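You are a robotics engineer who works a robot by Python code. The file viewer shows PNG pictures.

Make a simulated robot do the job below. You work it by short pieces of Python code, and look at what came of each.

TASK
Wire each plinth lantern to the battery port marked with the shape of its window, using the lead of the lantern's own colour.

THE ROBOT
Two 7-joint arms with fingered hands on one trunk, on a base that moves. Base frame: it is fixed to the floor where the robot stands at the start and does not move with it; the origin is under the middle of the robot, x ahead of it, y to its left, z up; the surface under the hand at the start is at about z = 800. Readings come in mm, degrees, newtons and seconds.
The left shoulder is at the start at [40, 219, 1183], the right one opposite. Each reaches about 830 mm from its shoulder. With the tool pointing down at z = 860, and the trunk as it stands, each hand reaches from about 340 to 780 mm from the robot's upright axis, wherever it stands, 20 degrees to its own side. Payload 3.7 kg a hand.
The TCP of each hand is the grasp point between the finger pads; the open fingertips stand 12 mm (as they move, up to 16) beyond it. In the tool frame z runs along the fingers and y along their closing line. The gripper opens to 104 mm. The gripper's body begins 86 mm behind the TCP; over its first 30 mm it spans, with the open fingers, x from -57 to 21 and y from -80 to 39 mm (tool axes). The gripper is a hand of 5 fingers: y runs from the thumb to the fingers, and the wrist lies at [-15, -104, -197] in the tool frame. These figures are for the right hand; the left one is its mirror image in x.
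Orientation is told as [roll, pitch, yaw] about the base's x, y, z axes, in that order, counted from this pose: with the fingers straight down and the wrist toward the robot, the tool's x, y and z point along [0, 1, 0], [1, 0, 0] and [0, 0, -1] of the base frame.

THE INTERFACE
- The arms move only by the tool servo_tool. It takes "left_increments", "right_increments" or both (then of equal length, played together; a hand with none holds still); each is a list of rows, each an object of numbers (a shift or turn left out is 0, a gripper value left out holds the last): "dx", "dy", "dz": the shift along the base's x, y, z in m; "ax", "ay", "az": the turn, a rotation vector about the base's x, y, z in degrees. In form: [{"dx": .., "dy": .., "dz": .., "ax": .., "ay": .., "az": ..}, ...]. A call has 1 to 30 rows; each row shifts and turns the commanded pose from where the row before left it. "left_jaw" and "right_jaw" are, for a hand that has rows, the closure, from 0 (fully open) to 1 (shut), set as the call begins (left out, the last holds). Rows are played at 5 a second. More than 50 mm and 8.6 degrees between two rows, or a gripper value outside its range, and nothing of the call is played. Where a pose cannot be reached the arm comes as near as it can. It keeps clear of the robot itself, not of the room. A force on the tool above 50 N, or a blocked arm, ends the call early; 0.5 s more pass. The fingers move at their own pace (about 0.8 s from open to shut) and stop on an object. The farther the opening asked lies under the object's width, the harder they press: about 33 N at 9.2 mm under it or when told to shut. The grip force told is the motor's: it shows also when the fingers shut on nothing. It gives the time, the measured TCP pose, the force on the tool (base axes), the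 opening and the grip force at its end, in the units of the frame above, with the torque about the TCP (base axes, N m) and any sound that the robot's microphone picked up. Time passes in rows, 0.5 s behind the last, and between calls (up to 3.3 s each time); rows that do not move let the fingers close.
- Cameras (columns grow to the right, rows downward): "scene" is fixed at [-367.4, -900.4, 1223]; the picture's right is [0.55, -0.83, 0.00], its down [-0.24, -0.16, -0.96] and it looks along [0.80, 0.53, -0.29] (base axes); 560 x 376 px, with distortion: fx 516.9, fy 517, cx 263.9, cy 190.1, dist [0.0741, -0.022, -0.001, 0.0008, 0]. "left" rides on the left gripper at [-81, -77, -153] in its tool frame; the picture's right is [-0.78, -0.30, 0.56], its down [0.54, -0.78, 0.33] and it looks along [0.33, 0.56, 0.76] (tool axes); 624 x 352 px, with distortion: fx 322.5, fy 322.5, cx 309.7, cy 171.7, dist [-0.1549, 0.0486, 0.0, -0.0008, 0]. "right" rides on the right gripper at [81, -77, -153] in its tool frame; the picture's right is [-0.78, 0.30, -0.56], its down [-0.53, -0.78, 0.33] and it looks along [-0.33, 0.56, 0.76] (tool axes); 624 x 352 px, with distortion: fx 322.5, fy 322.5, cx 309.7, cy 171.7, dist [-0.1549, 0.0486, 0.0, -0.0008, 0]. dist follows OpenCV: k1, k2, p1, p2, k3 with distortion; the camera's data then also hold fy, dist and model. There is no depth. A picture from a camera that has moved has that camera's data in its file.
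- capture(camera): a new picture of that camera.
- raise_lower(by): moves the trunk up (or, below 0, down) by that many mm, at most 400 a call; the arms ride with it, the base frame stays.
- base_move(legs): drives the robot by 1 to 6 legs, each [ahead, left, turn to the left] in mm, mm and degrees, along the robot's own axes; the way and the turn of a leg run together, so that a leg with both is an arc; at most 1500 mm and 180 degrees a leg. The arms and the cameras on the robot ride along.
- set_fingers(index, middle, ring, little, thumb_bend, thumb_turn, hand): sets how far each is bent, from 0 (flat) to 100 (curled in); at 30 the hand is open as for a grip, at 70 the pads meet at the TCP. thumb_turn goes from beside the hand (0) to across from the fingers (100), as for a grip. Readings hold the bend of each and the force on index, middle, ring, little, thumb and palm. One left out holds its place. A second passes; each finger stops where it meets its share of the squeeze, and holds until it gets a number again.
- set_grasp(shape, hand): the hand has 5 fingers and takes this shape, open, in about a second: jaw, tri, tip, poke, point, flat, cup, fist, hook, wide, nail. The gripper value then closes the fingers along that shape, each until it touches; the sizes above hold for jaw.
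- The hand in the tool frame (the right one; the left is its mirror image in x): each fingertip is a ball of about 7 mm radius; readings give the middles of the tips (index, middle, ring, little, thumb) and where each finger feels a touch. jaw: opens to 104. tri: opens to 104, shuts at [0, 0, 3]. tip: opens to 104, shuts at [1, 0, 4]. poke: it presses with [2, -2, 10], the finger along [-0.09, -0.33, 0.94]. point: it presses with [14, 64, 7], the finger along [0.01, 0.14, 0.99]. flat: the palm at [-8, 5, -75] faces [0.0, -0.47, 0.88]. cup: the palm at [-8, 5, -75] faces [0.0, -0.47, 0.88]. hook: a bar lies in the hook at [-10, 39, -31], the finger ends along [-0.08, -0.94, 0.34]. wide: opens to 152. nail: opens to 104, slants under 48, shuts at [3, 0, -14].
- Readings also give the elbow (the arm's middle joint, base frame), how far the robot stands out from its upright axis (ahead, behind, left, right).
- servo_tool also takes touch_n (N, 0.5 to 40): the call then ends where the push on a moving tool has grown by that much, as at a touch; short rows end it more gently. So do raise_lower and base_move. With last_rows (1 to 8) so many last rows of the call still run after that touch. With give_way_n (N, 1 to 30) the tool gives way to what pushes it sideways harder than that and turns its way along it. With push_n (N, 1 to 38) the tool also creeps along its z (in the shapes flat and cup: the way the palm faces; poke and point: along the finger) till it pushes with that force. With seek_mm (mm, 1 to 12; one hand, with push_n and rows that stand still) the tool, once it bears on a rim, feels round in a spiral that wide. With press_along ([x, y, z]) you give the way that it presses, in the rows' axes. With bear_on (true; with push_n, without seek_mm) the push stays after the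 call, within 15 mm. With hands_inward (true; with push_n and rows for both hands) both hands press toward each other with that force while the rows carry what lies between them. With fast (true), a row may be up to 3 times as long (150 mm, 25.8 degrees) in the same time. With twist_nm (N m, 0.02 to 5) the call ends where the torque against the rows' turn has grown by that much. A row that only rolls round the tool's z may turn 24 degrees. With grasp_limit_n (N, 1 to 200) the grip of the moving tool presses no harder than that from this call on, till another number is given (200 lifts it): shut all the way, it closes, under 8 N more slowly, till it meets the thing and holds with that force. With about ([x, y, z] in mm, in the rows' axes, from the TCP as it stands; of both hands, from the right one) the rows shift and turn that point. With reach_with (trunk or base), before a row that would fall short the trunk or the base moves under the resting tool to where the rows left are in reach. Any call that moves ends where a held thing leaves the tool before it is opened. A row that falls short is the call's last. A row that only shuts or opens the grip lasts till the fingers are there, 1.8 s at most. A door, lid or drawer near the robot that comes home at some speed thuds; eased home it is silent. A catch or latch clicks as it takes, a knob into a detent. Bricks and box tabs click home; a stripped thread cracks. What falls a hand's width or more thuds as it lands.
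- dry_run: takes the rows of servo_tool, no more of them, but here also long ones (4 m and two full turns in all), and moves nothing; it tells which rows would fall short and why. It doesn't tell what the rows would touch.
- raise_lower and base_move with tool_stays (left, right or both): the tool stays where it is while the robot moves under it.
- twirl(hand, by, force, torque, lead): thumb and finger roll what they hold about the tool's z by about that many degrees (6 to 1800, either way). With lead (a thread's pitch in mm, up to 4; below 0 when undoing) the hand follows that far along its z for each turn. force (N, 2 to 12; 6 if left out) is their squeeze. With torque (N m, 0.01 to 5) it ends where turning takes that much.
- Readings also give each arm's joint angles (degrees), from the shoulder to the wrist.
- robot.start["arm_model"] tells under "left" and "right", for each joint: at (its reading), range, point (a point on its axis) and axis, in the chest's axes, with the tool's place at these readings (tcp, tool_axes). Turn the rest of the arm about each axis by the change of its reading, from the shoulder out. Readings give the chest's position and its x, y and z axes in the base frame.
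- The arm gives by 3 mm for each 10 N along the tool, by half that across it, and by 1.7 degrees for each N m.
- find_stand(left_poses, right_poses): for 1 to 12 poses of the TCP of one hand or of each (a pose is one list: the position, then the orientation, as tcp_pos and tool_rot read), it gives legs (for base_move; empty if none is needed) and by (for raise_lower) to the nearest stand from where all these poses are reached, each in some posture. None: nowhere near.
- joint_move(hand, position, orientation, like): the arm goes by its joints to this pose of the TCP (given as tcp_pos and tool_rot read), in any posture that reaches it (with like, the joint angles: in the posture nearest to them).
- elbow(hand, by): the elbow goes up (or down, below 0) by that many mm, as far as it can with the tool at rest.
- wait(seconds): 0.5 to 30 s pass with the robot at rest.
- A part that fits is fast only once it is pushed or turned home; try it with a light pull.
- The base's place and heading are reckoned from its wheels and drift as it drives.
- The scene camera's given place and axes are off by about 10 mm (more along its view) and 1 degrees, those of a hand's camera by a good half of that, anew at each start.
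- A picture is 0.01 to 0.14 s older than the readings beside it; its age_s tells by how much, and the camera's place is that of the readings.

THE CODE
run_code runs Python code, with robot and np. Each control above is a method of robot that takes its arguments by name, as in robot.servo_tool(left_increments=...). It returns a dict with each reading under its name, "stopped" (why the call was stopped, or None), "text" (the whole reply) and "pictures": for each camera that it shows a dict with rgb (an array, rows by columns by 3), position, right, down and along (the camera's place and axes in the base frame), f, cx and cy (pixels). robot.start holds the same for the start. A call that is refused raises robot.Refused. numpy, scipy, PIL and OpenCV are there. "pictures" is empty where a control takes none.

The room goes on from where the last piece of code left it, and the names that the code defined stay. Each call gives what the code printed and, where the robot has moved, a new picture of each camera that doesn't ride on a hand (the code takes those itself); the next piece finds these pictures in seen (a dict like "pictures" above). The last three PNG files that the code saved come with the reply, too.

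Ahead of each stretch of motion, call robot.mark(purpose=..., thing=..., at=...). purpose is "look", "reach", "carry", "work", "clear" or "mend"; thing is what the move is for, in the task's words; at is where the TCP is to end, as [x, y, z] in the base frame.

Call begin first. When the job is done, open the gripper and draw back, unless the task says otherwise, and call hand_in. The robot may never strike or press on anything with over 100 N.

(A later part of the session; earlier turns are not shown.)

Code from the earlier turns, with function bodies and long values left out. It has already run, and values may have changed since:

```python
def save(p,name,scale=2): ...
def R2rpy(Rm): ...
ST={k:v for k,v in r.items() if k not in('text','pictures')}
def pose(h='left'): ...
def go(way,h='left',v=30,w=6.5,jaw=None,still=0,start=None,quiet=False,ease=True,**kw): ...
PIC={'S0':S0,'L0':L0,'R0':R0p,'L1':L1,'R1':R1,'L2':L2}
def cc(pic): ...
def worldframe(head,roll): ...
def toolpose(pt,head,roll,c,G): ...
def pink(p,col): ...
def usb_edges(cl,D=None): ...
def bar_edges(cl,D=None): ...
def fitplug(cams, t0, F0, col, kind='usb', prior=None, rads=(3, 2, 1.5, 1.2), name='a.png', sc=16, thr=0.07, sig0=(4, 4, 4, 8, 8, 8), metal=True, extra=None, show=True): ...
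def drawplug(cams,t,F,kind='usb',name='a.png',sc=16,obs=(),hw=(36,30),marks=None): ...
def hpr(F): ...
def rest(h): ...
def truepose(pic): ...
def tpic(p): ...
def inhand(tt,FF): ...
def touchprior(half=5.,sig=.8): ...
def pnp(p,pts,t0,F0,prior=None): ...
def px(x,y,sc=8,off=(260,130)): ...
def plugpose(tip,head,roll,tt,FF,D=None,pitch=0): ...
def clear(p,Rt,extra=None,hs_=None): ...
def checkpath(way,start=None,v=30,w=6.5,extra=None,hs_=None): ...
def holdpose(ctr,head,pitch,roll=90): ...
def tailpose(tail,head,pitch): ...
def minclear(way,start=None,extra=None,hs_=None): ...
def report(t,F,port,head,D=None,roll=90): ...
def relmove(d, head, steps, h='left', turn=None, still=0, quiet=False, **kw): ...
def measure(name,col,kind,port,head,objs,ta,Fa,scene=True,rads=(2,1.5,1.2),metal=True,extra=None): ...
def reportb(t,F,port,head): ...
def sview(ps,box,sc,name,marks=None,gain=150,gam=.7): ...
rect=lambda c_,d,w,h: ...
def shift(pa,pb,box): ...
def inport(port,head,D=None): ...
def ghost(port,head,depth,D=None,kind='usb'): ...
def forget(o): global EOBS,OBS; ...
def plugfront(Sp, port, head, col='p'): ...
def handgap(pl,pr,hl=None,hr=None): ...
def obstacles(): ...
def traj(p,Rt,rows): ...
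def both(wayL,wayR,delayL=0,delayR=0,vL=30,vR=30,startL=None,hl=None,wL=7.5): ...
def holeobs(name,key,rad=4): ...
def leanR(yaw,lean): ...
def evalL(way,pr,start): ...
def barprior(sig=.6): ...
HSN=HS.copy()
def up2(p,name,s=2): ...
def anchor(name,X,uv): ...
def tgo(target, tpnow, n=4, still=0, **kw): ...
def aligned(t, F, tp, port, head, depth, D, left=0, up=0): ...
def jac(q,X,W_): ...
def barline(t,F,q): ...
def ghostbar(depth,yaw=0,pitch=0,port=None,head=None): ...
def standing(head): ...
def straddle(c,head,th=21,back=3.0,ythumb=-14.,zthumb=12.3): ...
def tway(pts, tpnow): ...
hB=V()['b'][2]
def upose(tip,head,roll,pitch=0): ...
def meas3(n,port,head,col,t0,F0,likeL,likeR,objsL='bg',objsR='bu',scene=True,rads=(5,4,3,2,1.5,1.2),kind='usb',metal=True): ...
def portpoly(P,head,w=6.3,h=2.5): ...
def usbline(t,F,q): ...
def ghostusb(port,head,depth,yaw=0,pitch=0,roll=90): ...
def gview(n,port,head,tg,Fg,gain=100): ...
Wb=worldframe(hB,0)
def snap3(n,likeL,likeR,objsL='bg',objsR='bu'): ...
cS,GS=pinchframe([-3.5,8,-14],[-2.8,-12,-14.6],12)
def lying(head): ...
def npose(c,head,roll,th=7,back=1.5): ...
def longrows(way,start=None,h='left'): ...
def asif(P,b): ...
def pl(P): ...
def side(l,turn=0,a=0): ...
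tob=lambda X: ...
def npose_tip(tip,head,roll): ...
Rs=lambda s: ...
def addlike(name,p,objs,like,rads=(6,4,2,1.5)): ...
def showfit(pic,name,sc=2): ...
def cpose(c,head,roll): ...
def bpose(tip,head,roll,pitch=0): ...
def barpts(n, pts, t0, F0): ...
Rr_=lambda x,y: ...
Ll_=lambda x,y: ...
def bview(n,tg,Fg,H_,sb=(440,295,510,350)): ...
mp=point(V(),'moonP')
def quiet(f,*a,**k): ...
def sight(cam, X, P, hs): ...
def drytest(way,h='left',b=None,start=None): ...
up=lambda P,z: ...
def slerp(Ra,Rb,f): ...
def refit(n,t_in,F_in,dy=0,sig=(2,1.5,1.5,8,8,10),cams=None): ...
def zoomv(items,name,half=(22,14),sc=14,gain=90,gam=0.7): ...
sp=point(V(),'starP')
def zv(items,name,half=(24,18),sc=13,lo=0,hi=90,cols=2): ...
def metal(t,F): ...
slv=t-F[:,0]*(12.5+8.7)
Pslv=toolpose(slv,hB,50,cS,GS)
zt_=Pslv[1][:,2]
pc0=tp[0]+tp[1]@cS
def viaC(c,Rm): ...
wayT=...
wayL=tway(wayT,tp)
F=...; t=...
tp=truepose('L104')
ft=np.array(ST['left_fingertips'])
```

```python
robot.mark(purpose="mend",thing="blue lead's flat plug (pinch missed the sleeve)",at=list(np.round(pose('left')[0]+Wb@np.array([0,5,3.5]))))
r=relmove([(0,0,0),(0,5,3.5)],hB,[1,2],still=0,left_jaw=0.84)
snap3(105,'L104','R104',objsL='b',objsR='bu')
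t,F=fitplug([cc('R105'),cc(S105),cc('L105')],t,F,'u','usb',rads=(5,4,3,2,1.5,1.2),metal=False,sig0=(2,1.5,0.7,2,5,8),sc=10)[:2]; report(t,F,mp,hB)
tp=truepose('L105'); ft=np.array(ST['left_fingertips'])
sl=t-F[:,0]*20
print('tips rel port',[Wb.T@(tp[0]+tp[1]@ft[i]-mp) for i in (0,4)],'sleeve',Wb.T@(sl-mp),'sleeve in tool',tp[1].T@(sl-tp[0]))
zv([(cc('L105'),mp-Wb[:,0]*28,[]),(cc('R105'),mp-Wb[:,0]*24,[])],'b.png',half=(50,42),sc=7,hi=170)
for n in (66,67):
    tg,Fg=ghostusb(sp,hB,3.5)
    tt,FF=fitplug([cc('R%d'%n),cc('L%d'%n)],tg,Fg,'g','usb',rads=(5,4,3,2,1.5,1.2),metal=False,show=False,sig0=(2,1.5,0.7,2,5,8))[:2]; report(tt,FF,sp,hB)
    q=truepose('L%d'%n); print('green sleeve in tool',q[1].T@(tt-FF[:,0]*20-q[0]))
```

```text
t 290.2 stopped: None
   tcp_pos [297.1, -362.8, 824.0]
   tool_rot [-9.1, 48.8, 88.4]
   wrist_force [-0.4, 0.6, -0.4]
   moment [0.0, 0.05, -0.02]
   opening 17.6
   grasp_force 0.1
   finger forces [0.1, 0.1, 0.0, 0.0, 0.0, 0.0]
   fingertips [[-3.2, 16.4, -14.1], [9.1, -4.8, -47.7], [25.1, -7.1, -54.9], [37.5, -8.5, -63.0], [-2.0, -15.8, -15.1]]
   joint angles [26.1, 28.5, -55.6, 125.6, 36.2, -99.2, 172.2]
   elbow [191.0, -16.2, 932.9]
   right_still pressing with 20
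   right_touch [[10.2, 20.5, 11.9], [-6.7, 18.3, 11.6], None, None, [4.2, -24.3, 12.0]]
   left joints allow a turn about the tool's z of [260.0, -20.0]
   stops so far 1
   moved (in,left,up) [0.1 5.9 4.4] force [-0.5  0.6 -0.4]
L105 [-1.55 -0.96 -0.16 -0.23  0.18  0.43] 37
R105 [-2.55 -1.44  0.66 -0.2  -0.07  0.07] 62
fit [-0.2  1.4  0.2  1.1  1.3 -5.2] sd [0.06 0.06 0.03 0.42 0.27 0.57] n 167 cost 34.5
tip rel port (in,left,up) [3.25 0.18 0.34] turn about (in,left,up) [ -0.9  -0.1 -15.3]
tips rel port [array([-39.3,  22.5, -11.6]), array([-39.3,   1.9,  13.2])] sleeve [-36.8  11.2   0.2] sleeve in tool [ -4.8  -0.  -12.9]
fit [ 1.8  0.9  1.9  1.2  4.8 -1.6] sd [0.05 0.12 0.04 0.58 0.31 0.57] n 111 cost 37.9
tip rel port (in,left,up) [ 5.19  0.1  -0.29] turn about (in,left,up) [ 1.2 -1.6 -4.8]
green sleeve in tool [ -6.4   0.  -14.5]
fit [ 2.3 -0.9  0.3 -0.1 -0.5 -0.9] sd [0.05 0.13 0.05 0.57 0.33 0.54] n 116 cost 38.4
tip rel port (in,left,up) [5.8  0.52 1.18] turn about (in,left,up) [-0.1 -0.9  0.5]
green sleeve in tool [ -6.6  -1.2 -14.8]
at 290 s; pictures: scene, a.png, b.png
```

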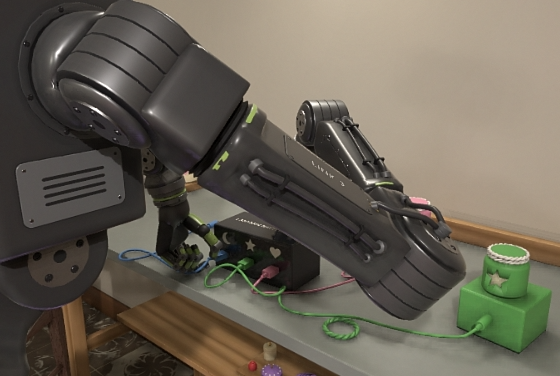

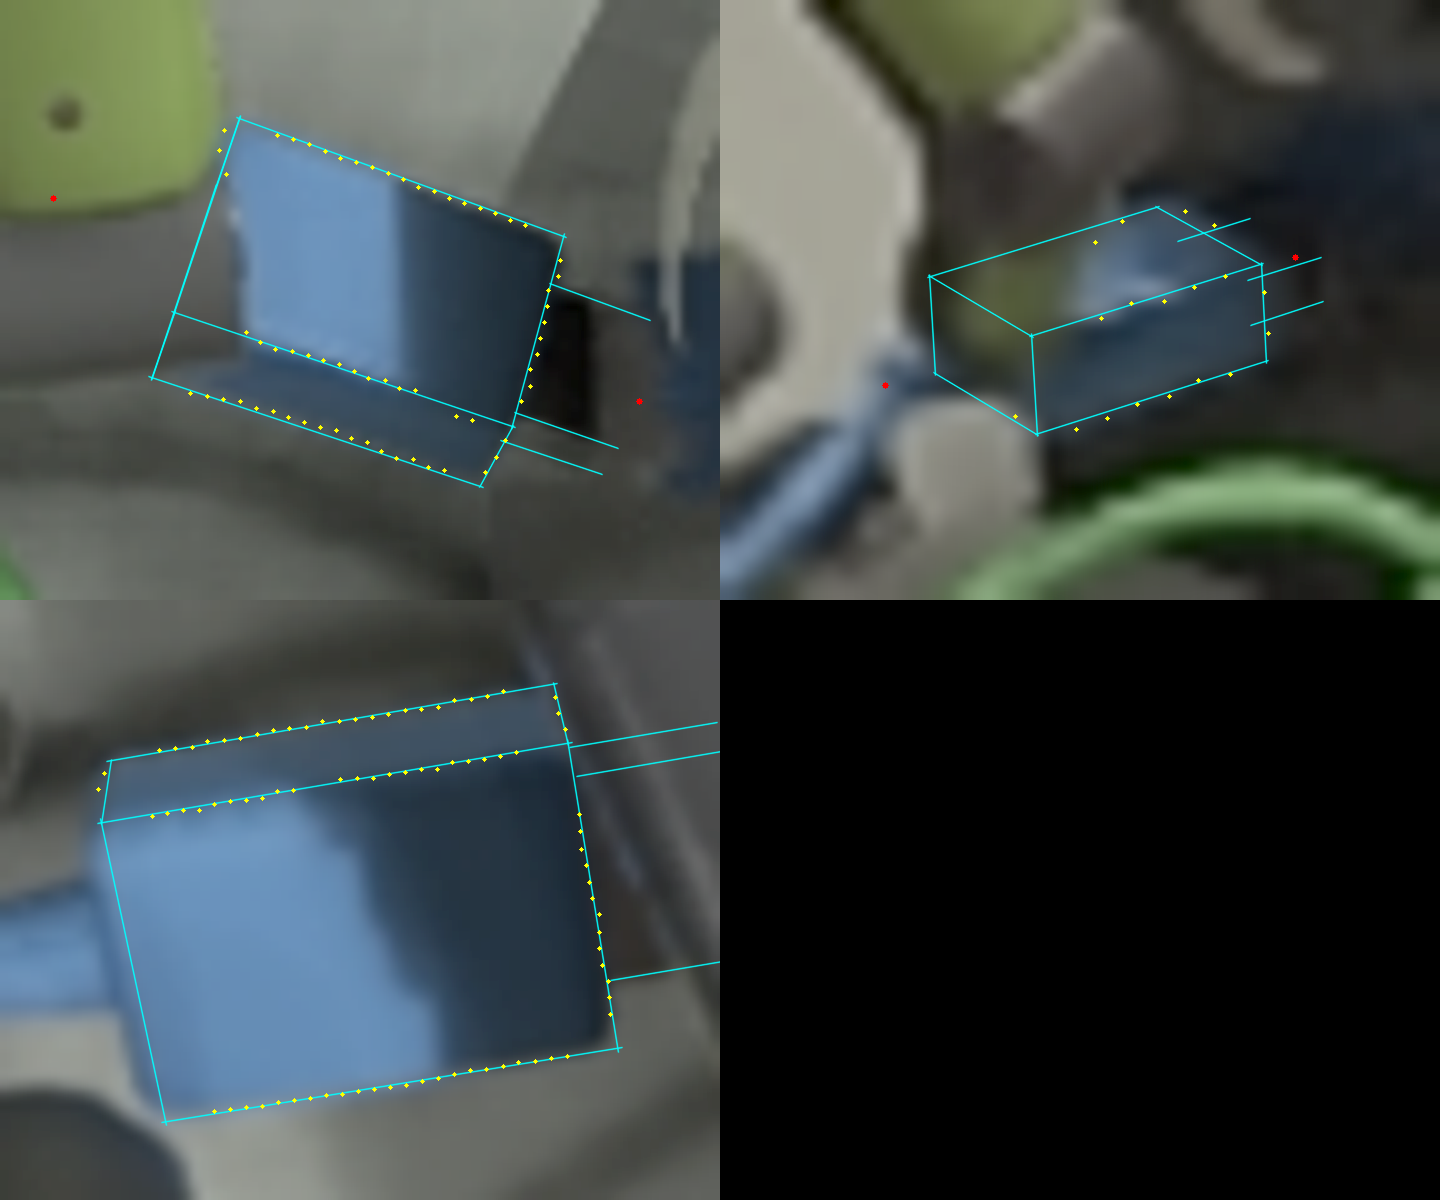

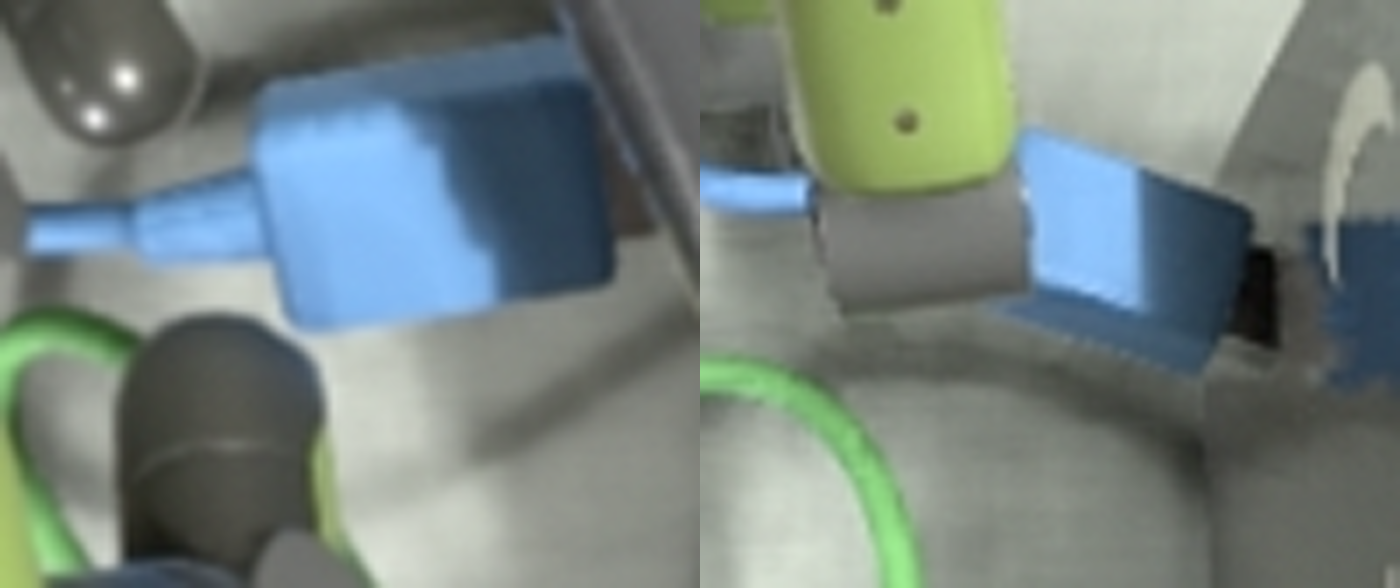

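```python
r=relmove([(0,0.6,-0.9)],hB,[1],still=4,left_jaw=1.0,grasp_limit_n=7)
snap3(106,'L105','R105',objsL='b',objsR='bu')
t,F=fitplug([cc('R106'),cc(S106),cc('L106')],t,F,'u','usb',rads=(5,4,3,2,1.5,1.2),metal=False,sig0=(2,1.5,0.7,2,5,8),sc=10,show=False)[:2]; report(t,F,mp,hB)
tp=truepose('L106'); ft=np.array(ST['left_fingertips'])
sl=t-F[:,0]*20
print('tips rel port',[Wb.T@(tp[0]+tp[1]@ft[i]-mp) for i in (0,4)],'sleeve',Wb.T@(sl-mp),'sleeve in tool',tp[1].T@(sl-tp[0]))
zv([(cc('L106'),mp-Wb[:,0]*28,[]),(cc('R106'),mp-Wb[:,0]*24,[])],'b.png',half=(50,42),sc=7,hi=170)
```

```text
t 291.7 stopped: None
   tcp_pos [296.7, -362.3, 823.8]
   tool_rot [-9.2, 48.9, 88.3]
   wrist_force [-2.5, 0.5, 0.1]
   moment [-0.04, -0.05, 0.0]
   opening 2.5
   grasp_force 6.8
   finger forces [3.3, 0.0, 0.1, 0.1, 5.2, 0.0]
   fingertips [[-5.1, 3.8, -13.5], [8.7, -4.0, -49.6], [24.7, -7.3, -58.1], [36.3, -7.3, -64.0], [-1.7, -12.9, -16.4]]
   joint angles [26.0, 28.7, -55.6, 125.7, 36.2, -99.1, 172.1]
   elbow [184.9, -14.8, 934.2]
   left_mean force [-1.85, -0.19, -0.01]
   left_touch [[-5.6, -1.0, -15.6], None, None, None, [-5.3, -9.0, -13.7]]
   right_mean force [-2.49, -0.67, 20.61]
   right_still pressing with 20
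   right_touch [[10.1, 21.0, 12.1], None, None, None, [4.2, -24.5, 12.2]]
   left joints allow a turn about the tool's z of [250.0, -20.0]
   stops so far 1
   moved (in,left,up) [-0.4  0.5 -0.2] force [-1.8 -0.4 -0. ]
L106 [-1.92  0.61  1.18 -0.12  0.19  0.56] 40
R106 [-0.98 -1.14  1.3  -0.22 -0.05  0.15] 62
fit [-0.3 -1.6 -0.6 -0.2 -1.4  4.9] sd [0.05 0.07 0.03 0.43 0.28 0.58] n 167 cost 47.3
tip rel port (in,left,up) [2.82 0.18 0.12] turn about (in,left,up) [ -0.5   4.9 -14. ]
tips rel port [array([-37.3,  14.5,  -2.4]), array([-40.5,   5.1,  11.7])] sleeve [-37.3  10.2   3.6] sleeve in tool [ -4.9  -3.5 -14.2]
at 292 s; pictures: scene, b.png
```

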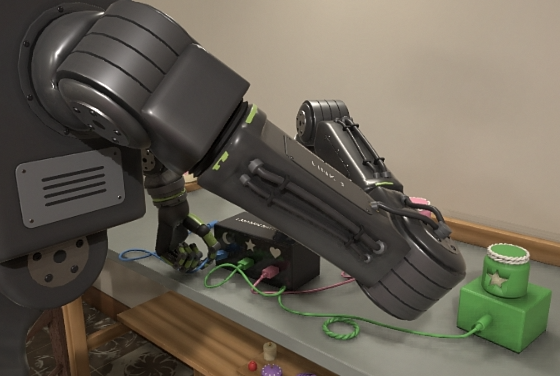

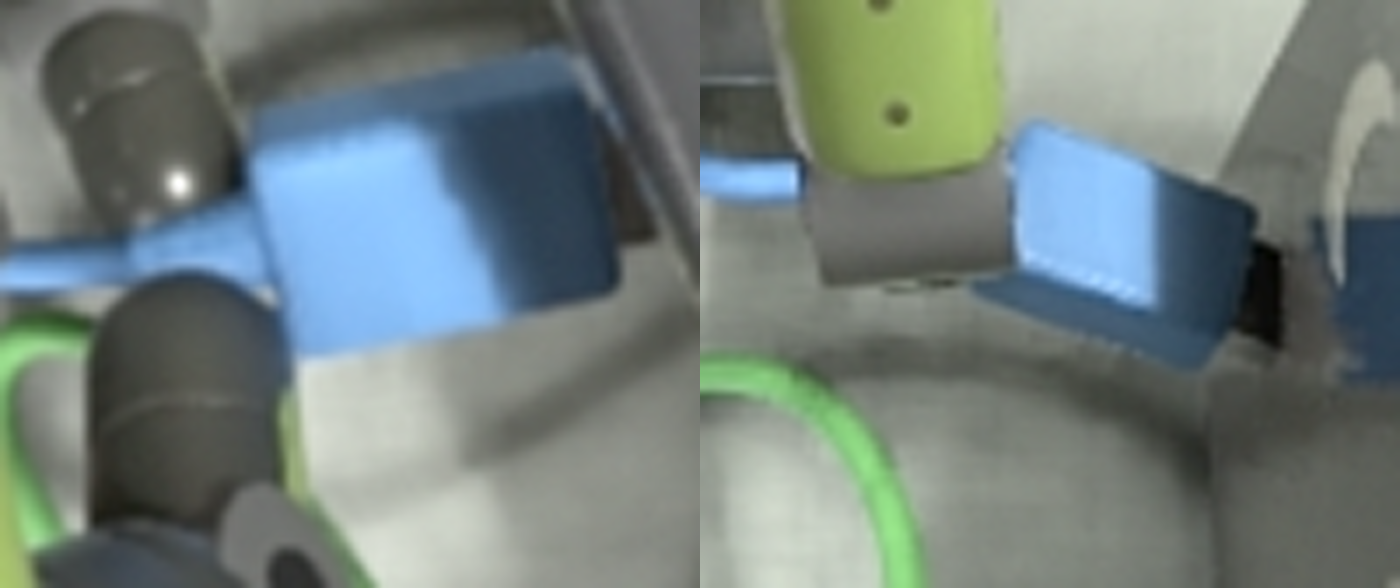

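```python
robot.mark(purpose="work",thing="blue lead's flat plug (straighten and press home)",at=list(np.round(pose('left')[0]+Wb@np.array([5,-10,-3]))))
r=relmove([(0.3,-5,-1.8),(0.2,-5,-1.5)],hB,[3,3],still=0,left_jaw=1.0,grasp_limit_n=14)
snap3(107,'L106','R106',objsL='b',objsR='bu')
tg,Fg=ghostusb(mp,hB,3.8)
t,F=fitplug([cc('R107'),cc(S107),cc('L107')],tg,Fg,'u','usb',rads=(6,5,4,3,2,1.5,1.2),metal=False,sig0=(2,1.5,0.7,2,5,8),sc=10)[:2]; report(t,F,mp,hB)
tp=truepose('L107'); ft=np.array(ST['left_fingertips'])
sl=t-F[:,0]*20
print('tips rel port',[Wb.T@(tp[0]+tp[1]@ft[i]-mp) for i in (0,4)],'sleeve',Wb.T@(sl-mp),'sleeve in tool',tp[1].T@(sl-tp[0]))
zv([(cc('L107'),mp-Wb[:,0]*28,[]),(cc('R107'),mp-Wb[:,0]*24,[])],'b.png',half=(50,42),sc=7,hi=170)
```

```text
t 293.4 stopped: None
   tcp_pos [295.0, -371.5, 817.5]
   tool_rot [-8.8, 48.7, 88.5]
   wrist_force [-4.5, 1.1, 0.1]
   moment [-0.03, -0.04, 0.1]
   opening 0.3
   grasp_force 13.8
   finger forces [7.7, 0.0, 0.1, 0.1, 8.7, 0.0]
   fingertips [[-5.1, 2.6, -14.0], [9.1, -3.5, -57.5], [25.2, -5.6, -64.8], [36.6, -6.3, -70.2], [-1.8, -11.3, -16.0]]
   joint angles [26.0, 26.9, -56.6, 124.3, 34.9, -99.0, 172.4]
   elbow [186.9, -27.8, 931.8]
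   left_touch [[-4.9, -1.1, -14.6], None, None, None, [-3.5, -6.6, -16.0]]
   right_still pressing with 20
   right_touch [[10.6, 21.1, 12.7], None, None, None, [3.6, -24.3, 12.2]]
   left joints allow a turn about the tool's z of [260.0, -20.0]
   stops so far 1
   moved (in,left,up) [-0.9 -9.3 -6.3] force [-4.6  0.7  0.1]
L107 [-1.68 -0.43  0.57 -0.17  0.09  0.22] 30
R107 [-1.01 -1.29  1.05 -0.16 -0.04  0.13] 63
fit [-1.   1.4  1.4 -1.3  1.8 -0.2] sd [0.05 0.07 0.03 0.42 0.28 0.6 ] n 167 cost 58.8
tip rel port (in,left,up) [ 2.8   0.74 -1.28] turn about (in,left,up) [-1.3 -0.2 -1.8]
tips rel port [array([-37.7,   5.1,  -7.2]), array([-40.7,  -3.1,   4.3])] sleeve [-38.7   2.   -1.4] sleeve in tool [ -4.1  -3.8 -15.7]
at 293 s; pictures: scene, a.png, b.png
```

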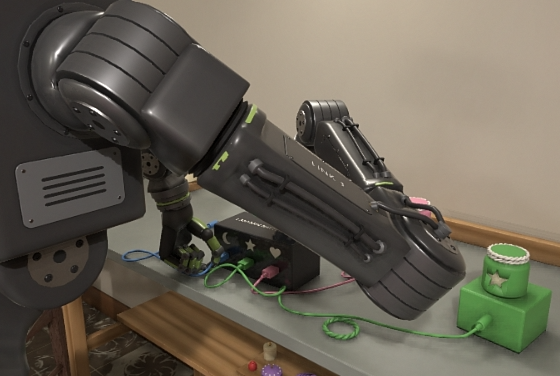

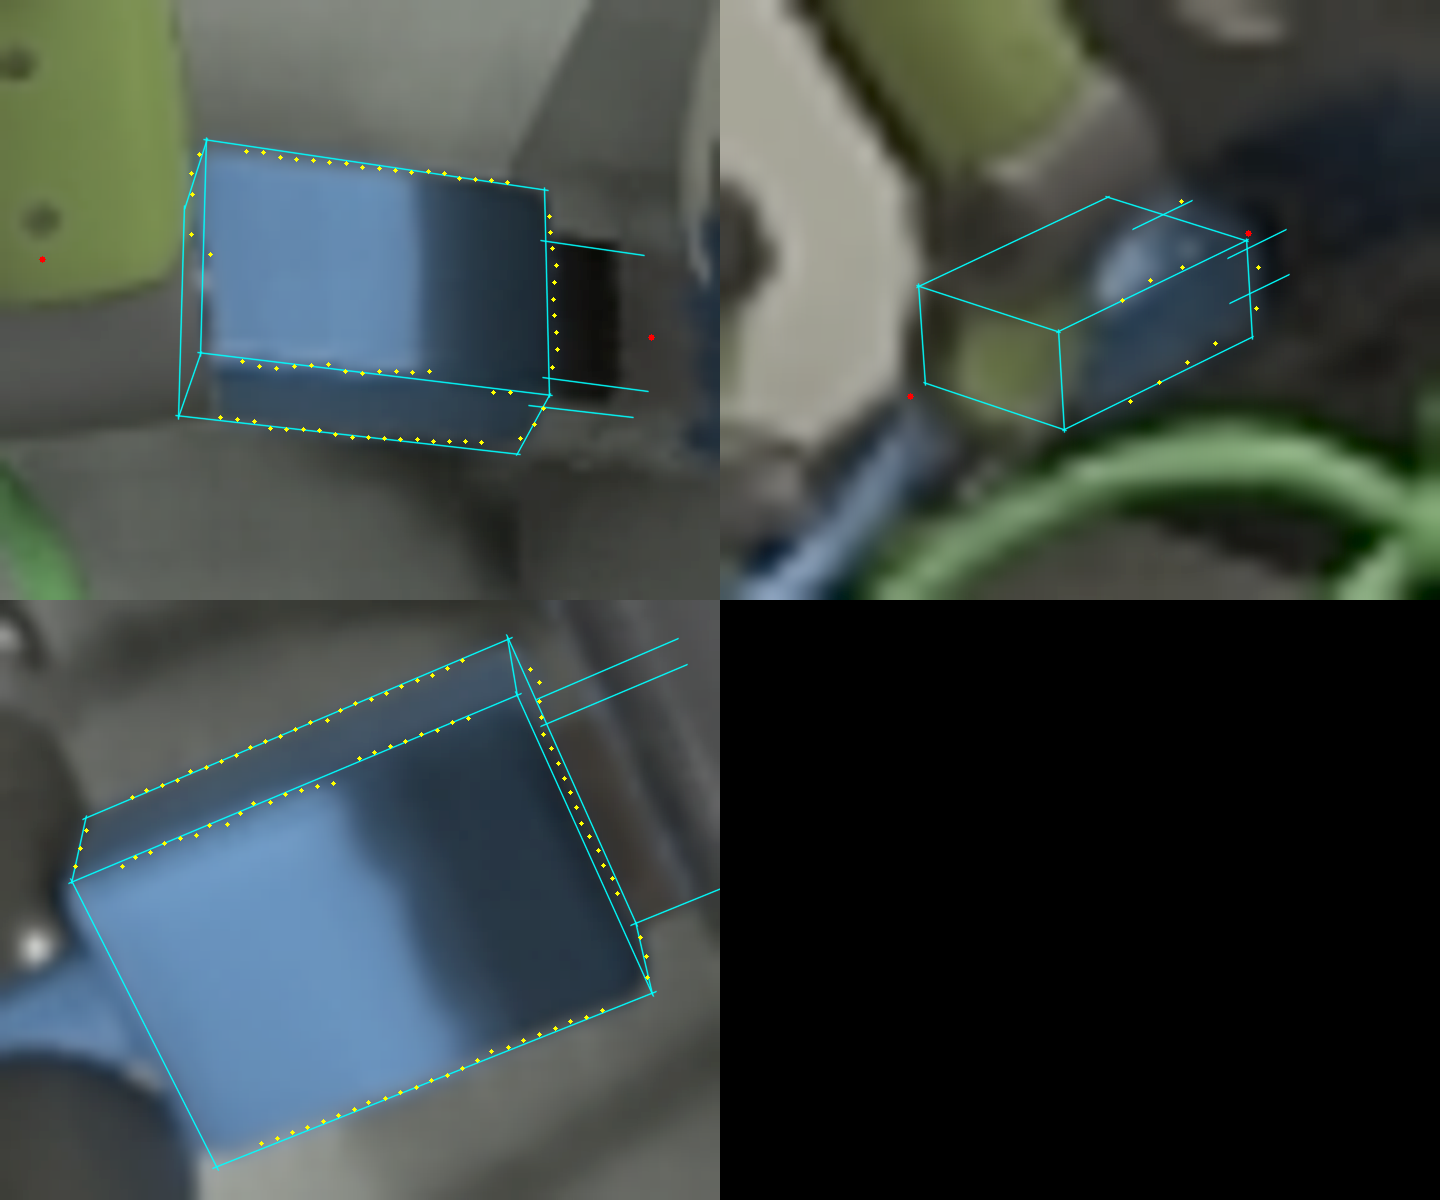

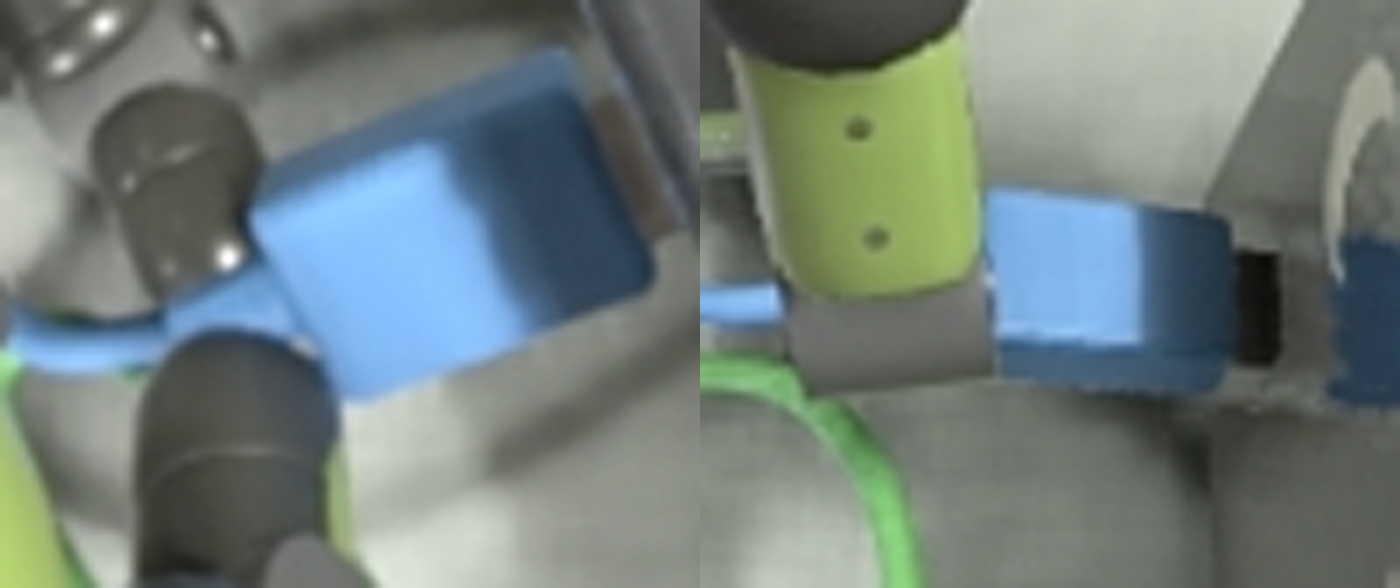

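```python
r=relmove([(1.5,-1,0.3),(11.5,0,0)],hB,[1,9],left_jaw=1.0,grasp_limit_n=18,touch_n=14)
print([ (k,r[k]) for k in r if 'sound' in k or 'hear' in k])
snap3(108,'L107','R107',objsL='b',objsR='bu')
tg,Fg=ghostusb(mp,hB,6)
t,F=fitplug([cc('R108'),cc(S108),cc('L108')],tg,Fg,'u','usb',rads=(6,5,4,3,2,1.5,1.2),metal=False,sig0=(3,1.5,0.7,2,5,8),sc=10)[:2]; report(t,F,mp,hB)
tp=truepose('L108'); sl=t-F[:,0]*20
print('sleeve',Wb.T@(sl-mp),'sleeve in tool',tp[1].T@(sl-tp[0]))
zv([(cc('L108'),mp-Wb[:,0]*24,[]),(cc('R108'),mp-Wb[:,0]*20,[]),(cc('L108'),sp-Wb[:,0]*24,[]),(cc('R108'),sp-Wb[:,0]*20,[])],'b.png',half=(50,34),sc=7,hi=170)
```

```text
t 295.8 stopped: None
   tcp_pos [304.3, -375.0, 818.4]
   tool_rot [-8.7, 48.8, 88.8]
   wrist_force [-10.8, 0.8, -0.9]
   moment [-0.03, -0.11, 0.14]
   opening 0.3
   grasp_force 18.0
   finger forces [21.6, 0.1, 0.0, 0.1, 0.1, 0.0]
   fingertips [[-5.2, 1.0, -14.4], [8.5, -3.3, -59.1], [25.7, -4.5, -66.3], [36.6, -6.3, -70.2], [0.2, -7.0, -16.6]]
   joint angles [26.9, 26.3, -55.8, 122.4, 35.8, -98.7, 171.3]
   elbow [189.5, -29.4, 929.1]
   left_touch [[-5.4, -2.4, -11.6], None, None, None, None]
   right_still pressing with 20
   right_touch [[10.5, 21.3, 12.4], None, None, None, [4.3, -24.1, 12.0]]
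   left joints allow a turn about the tool's z of [260.0, -20.0]
   heard snap
   stops so far 1
   moved (in,left,up) [ 9.6 -2.7  0.9] force [-10.8  -0.1  -0.9]
[('heard', 'snap')]
L108 [-1.91 -0.29  1.02 -0.2   0.12  0.1 ] 25
R108 [-5.51  0.08  1.29  0.04 -0.09 -0.05] 61
fit [ 1.8  0.5  4.1 -3.1  7.   0.4] sd [0.13 0.07 0.03 0.44 0.31 0.67] n 123 cost 46.5
tip rel port (in,left,up) [ 7.63  1.45 -0.6 ] turn about (in,left,up) [-3.1  0.4 -7. ]
sleeve [-33.6   6.5  -0.4] sleeve in tool [ -2.3   0.1 -20.8]
at 296 s; pictures: scene, a.png, b.png
```

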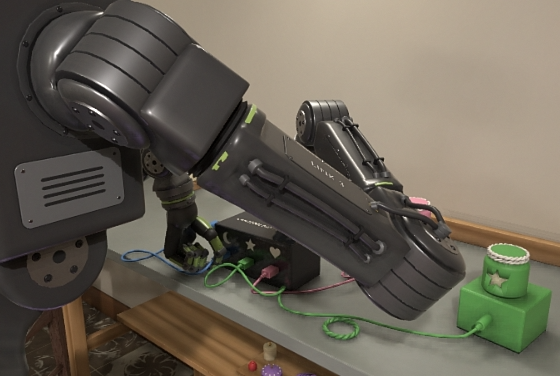

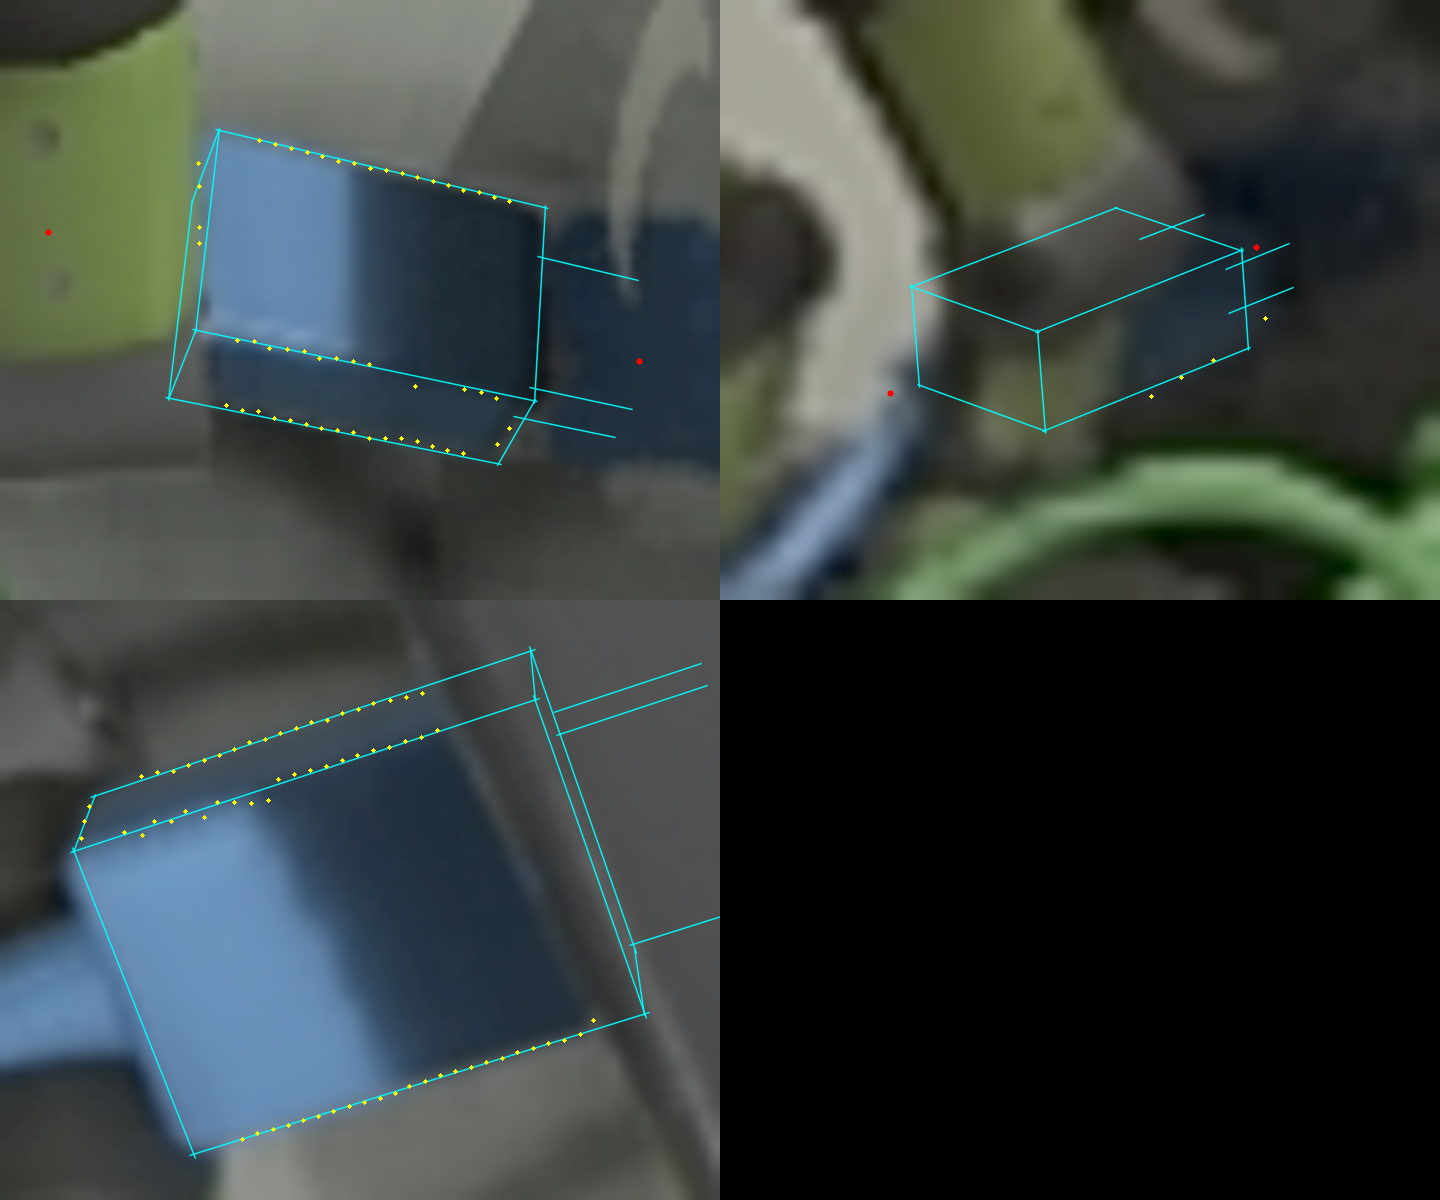

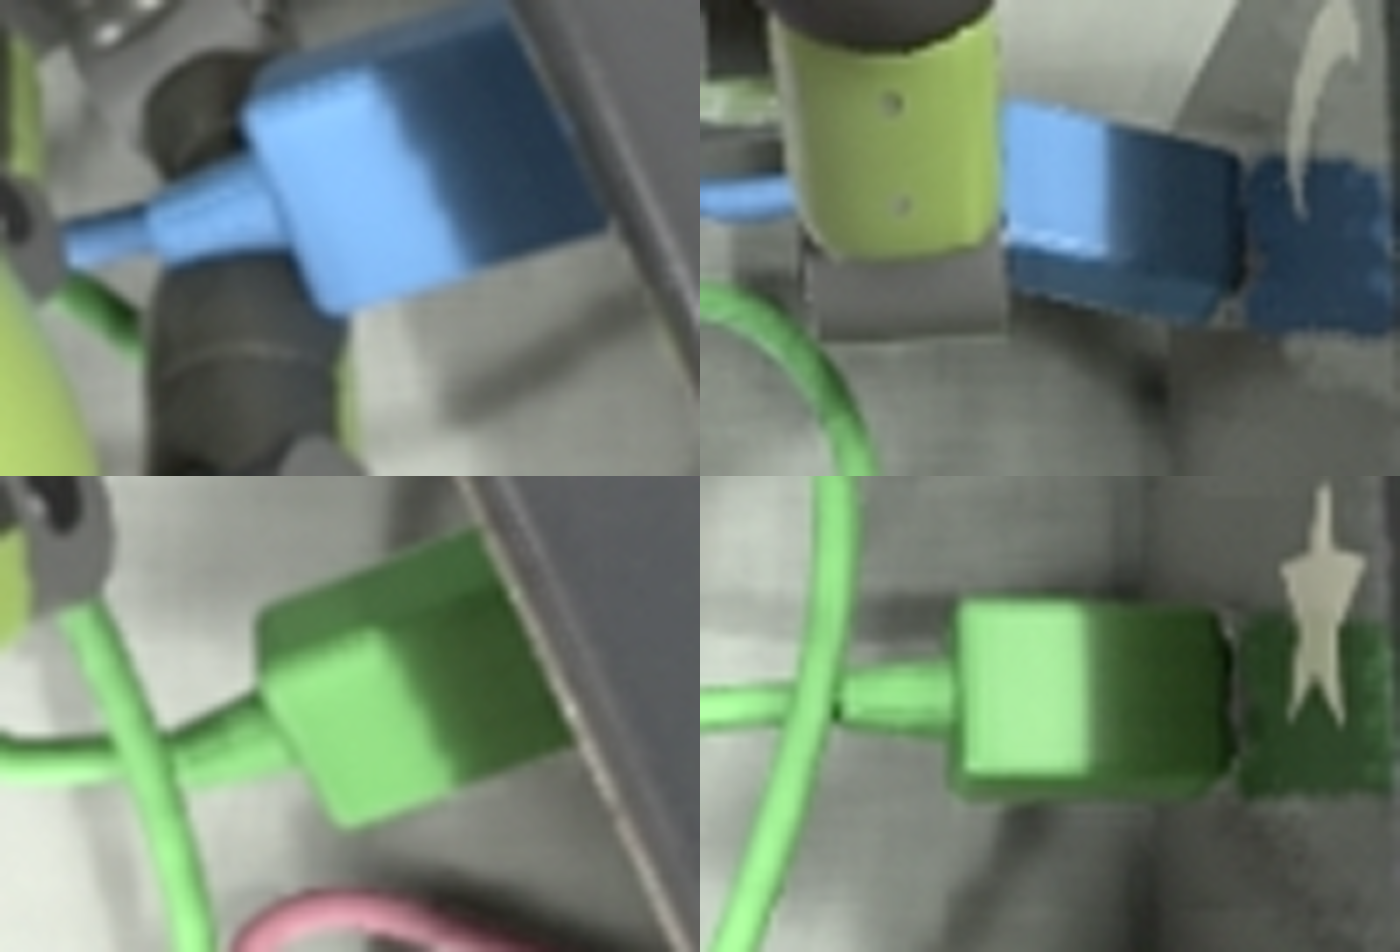

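```python
robot.mark(purpose="work",thing="blue lead's flat plug (light pull check)",at=list(np.round(pose('left')[0]+Wb@np.array([-6,6,3]))))
r=relmove([(-7,0,0)],hB,[2],quiet=True)
print(ST['left_wrist_force'],ST['left_tcp_pos'])
snap3(109,'L108','R108',objsL='b',objsR='bu')
t,F=fitplug([cc('R109'),cc(S109),cc('L109')],t,F,'u','usb',rads=(5,4,3,2,1.5,1.2),metal=False,sig0=(3,1.5,0.7,2,5,8),sc=10,show=False)[:2]; report(t,F,mp,hB)
tp=truepose('L109'); sl=t-F[:,0]*20; s_in=tp[1].T@(sl-tp[0])
print('sleeve',Wb.T@(sl-mp),'sleeve in tool',s_in)
dW=Wb.T@(tp[1]@(s_in-np.array([-4.8,-2.0,-12.8]))); print(dW)
```

```text
[-1.6, -0.5, 0.2] [303.0, -376.0, 818.3]
L109 [-2.11  0.06  0.57 -0.15  0.18  0.1 ] 25
R109 [-4.95  0.05  1.25  0.02 -0.08 -0.09] 61
fit [-0.3 -0.4  0.  -0.6 -0.1  0.2] sd [0.09 0.07 0.03 0.43 0.28 0.62] n 134 cost 23.6
tip rel port (in,left,up) [ 7.38  1.57 -0.26] turn about (in,left,up) [-3.8  0.6 -6.9]
sleeve [-33.8   6.6   0. ] sleeve in tool [ -3.4  -0.1 -20.9]
[-3.1  6.9  3.6]
at 297 s; pictures: scene
```

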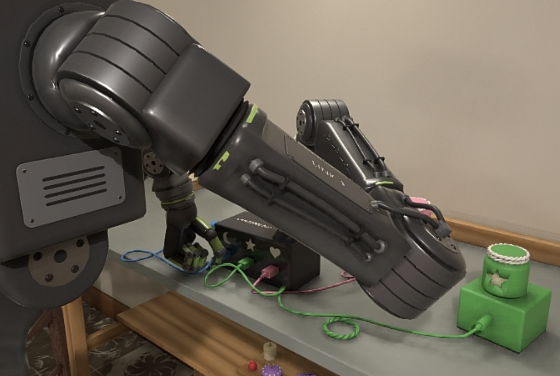

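```python
r=relmove([(-1,0,0),(-2.5,6.6,3.6)],hB,[1,2],left_jaw=0.86,quiet=True)
print(ST['left_wrist_force'],ST['left_tcp_pos'],ST['left_fingertips'],ST['left_finger forces'])
snap3(110,'L109','R109',objsL='b',objsR='bu')
t,F=fitplug([cc('R110'),cc(S110),cc('L110')],t,F,'u','usb',rads=(5,4,3,2,1.5,1.2),metal=False,sig0=(3,1.5,0.7,2,5,8),sc=10,show=False)[:2]; report(t,F,mp,hB)
tp=truepose('L110'); sl=t-F[:,0]*20; s_in=tp[1].T@(sl-tp[0])
print('sleeve',Wb.T@(sl-mp),'sleeve in tool',s_in)
zv([(cc('L110'),mp-Wb[:,0]*24,[]),(cc('R110'),mp-Wb[:,0]*20,[])],'b.png',half=(50,40),sc=7,hi=170)
```

```text
[-0.6, 0.1, 0.2] [300.2, -366.6, 823.5] [[-2.8, 13.7, -12.5], [9.2, -3.5, -47.0], [25.1, -6.9, -56.4], [36.1, -9.6, -62.0], [-3.2, -15.7, -15.3]] [0.0, 0.1, 0.1, 0.0, 0.0, 0.0]
L110 [-2.57 -0.56 -0.26 -0.08  0.24  0.02] 26
R110 [-4.85  0.02  1.31  0.   -0.07 -0.08] 62
fit [-1.2 -0.5 -0.4 -0.  -1.8 -0.9] sd [0.05 0.07 0.03 0.43 0.28 0.52] n 160 cost 51.4
tip rel port (in,left,up) [6.23 2.11 0.52] turn about (in,left,up) [-3.8 -0.2 -5.1]
sleeve [-35.1   5.8   0.2] sleeve in tool [ -3.7  -2.4 -11.7]
at 298 s; pictures: scene, b.png
```

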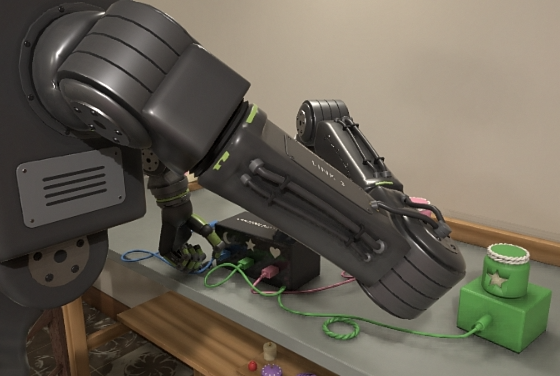

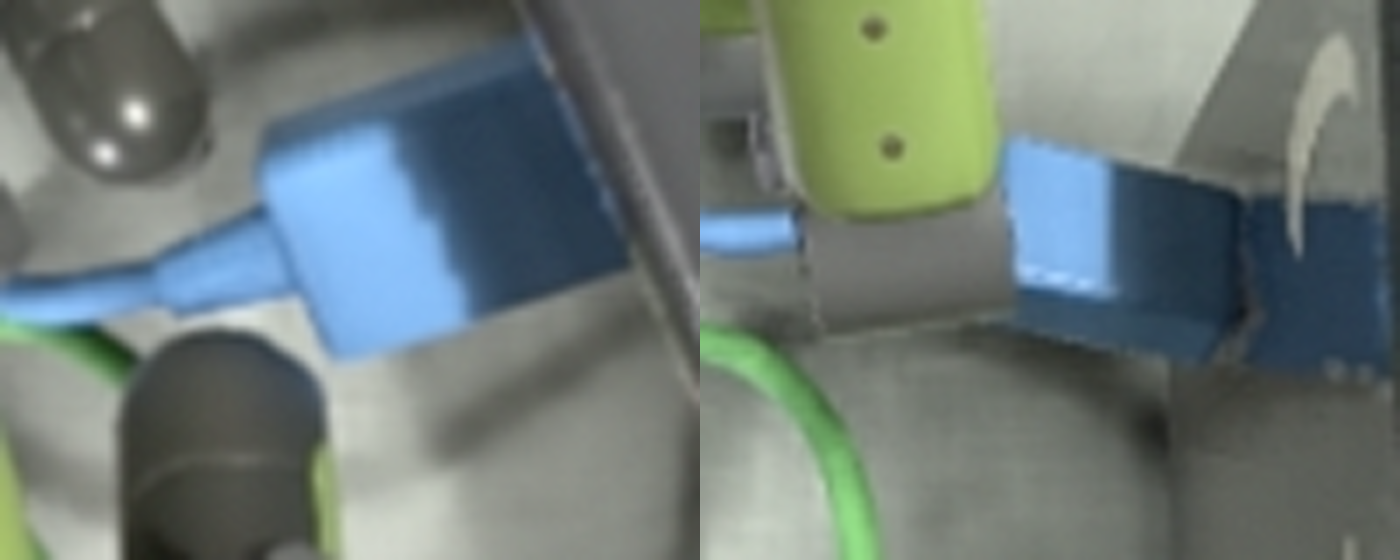

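```python
r=relmove([(0.4,-1.0,-0.8)],hB,[1],still=3,left_jaw=1.0,grasp_limit_n=7.5)
```

```text
t 299.1 stopped: None
   tcp_pos [301.2, -366.9, 821.5]
   tool_rot [-9.0, 48.8, 88.5]
   wrist_force [-1.5, -0.3, 0.0]
   moment [-0.01, -0.02, 0.01]
   opening 2.2
   grasp_force 3.6
   finger forces [1.4, 0.1, 0.0, 0.1, 2.7, 0.0]
   fingertips [[-4.0, 4.1, -13.8], [8.7, -3.8, -48.0], [25.1, -6.9, -56.4], [36.1, -9.6, -62.0], [-3.4, -13.7, -15.8]]
   joint angles [26.1, 27.4, -55.3, 124.5, 35.8, -99.3, 171.6]
   elbow [187.5, -21.6, 929.8]
   left_mean force [-0.27, -0.01, 0.07]
   left_touch [[-5.2, -2.4, -14.8], None, None, None, [-3.9, -8.4, -15.4]]
   right_mean force [-0.64, -0.61, 20.92]
   right_still pressing with 20
   right_touch [[10.0, 21.4, 13.0], None, None, None, [4.0, -24.7, 12.2]]
   left joints allow a turn about the tool's z of [260.0, -20.0]
   stops so far 1
   moved (in,left,up) [ 1.  -0.2 -2. ] force [-0.3 -0.   0.1]
at 299 s; pictures: scene
```

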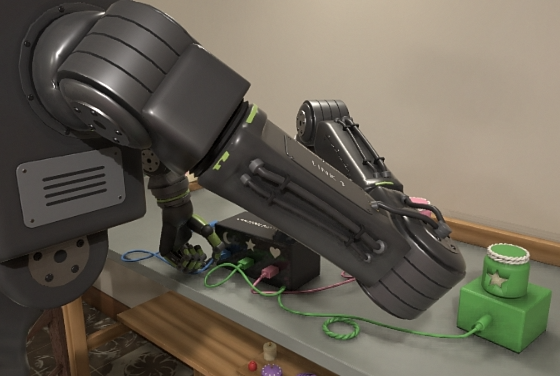

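```python
r=relmove([(0,-1.5,0),(-5.5,0,0)],hB,[3,4],still=2,left_jaw=1.0,grasp_limit_n=16)
snap3(111,'L110','R110',objsL='b',objsR='bu')
zv([(cc('L111'),mp-Wb[:,0]*24,[]),(cc('R111'),mp-Wb[:,0]*20,[]),(cc('L111'),sp-Wb[:,0]*24,[]),(cc('R111'),sp-Wb[:,0]*20,[])],'b.png',half=(50,34),sc=7,hi=170)
```

```text
t 301.0 stopped: None
   tcp_pos [298.0, -369.3, 821.6]
   tool_rot [-9.1, 48.8, 88.5]
   wrist_force [6.1, -0.9, 0.5]
   moment [0.0, 0.09, -0.05]
   opening 0.1
   grasp_force 16.0
   finger forces [5.9, 0.0, 0.0, 0.1, 8.0, 0.0]
   fingertips [[-3.5, 3.4, -13.5], [7.9, -2.4, -59.1], [25.2, -4.6, -65.3], [36.2, -6.4, -71.1], [-3.2, -12.1, -15.1]]
   joint angles [26.0, 27.0, -55.6, 124.8, 35.2, -99.8, 172.0]
   elbow [188.2, -23.1, 928.8]
   left_mean force [6.38, -1.3, -0.01]
   left_touch [[-4.8, -0.7, -15.1], None, None, None, [-4.2, -6.9, -15.9]]
   right_mean force [-2.43, 0.01, 19.49]
   right_still pressing with 20
   right_touch [[10.0, 19.8, 11.0], None, None, None, [4.1, -25.0, 12.1]]
   left joints allow a turn about the tool's z of [260.0, -20.0]
   stops so far 1
   moved (in,left,up) [-3.  -2.7  0.1] force [ 6.5 -0.7 -0. ]
L111 [-2.06  0.59 -0.03 -0.04  0.19  0.12] 26
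R111 [-4.13 -0.01  0.7  -0.03 -0.02 -0.05] 62
at 301 s; pictures: scene, b.png
```

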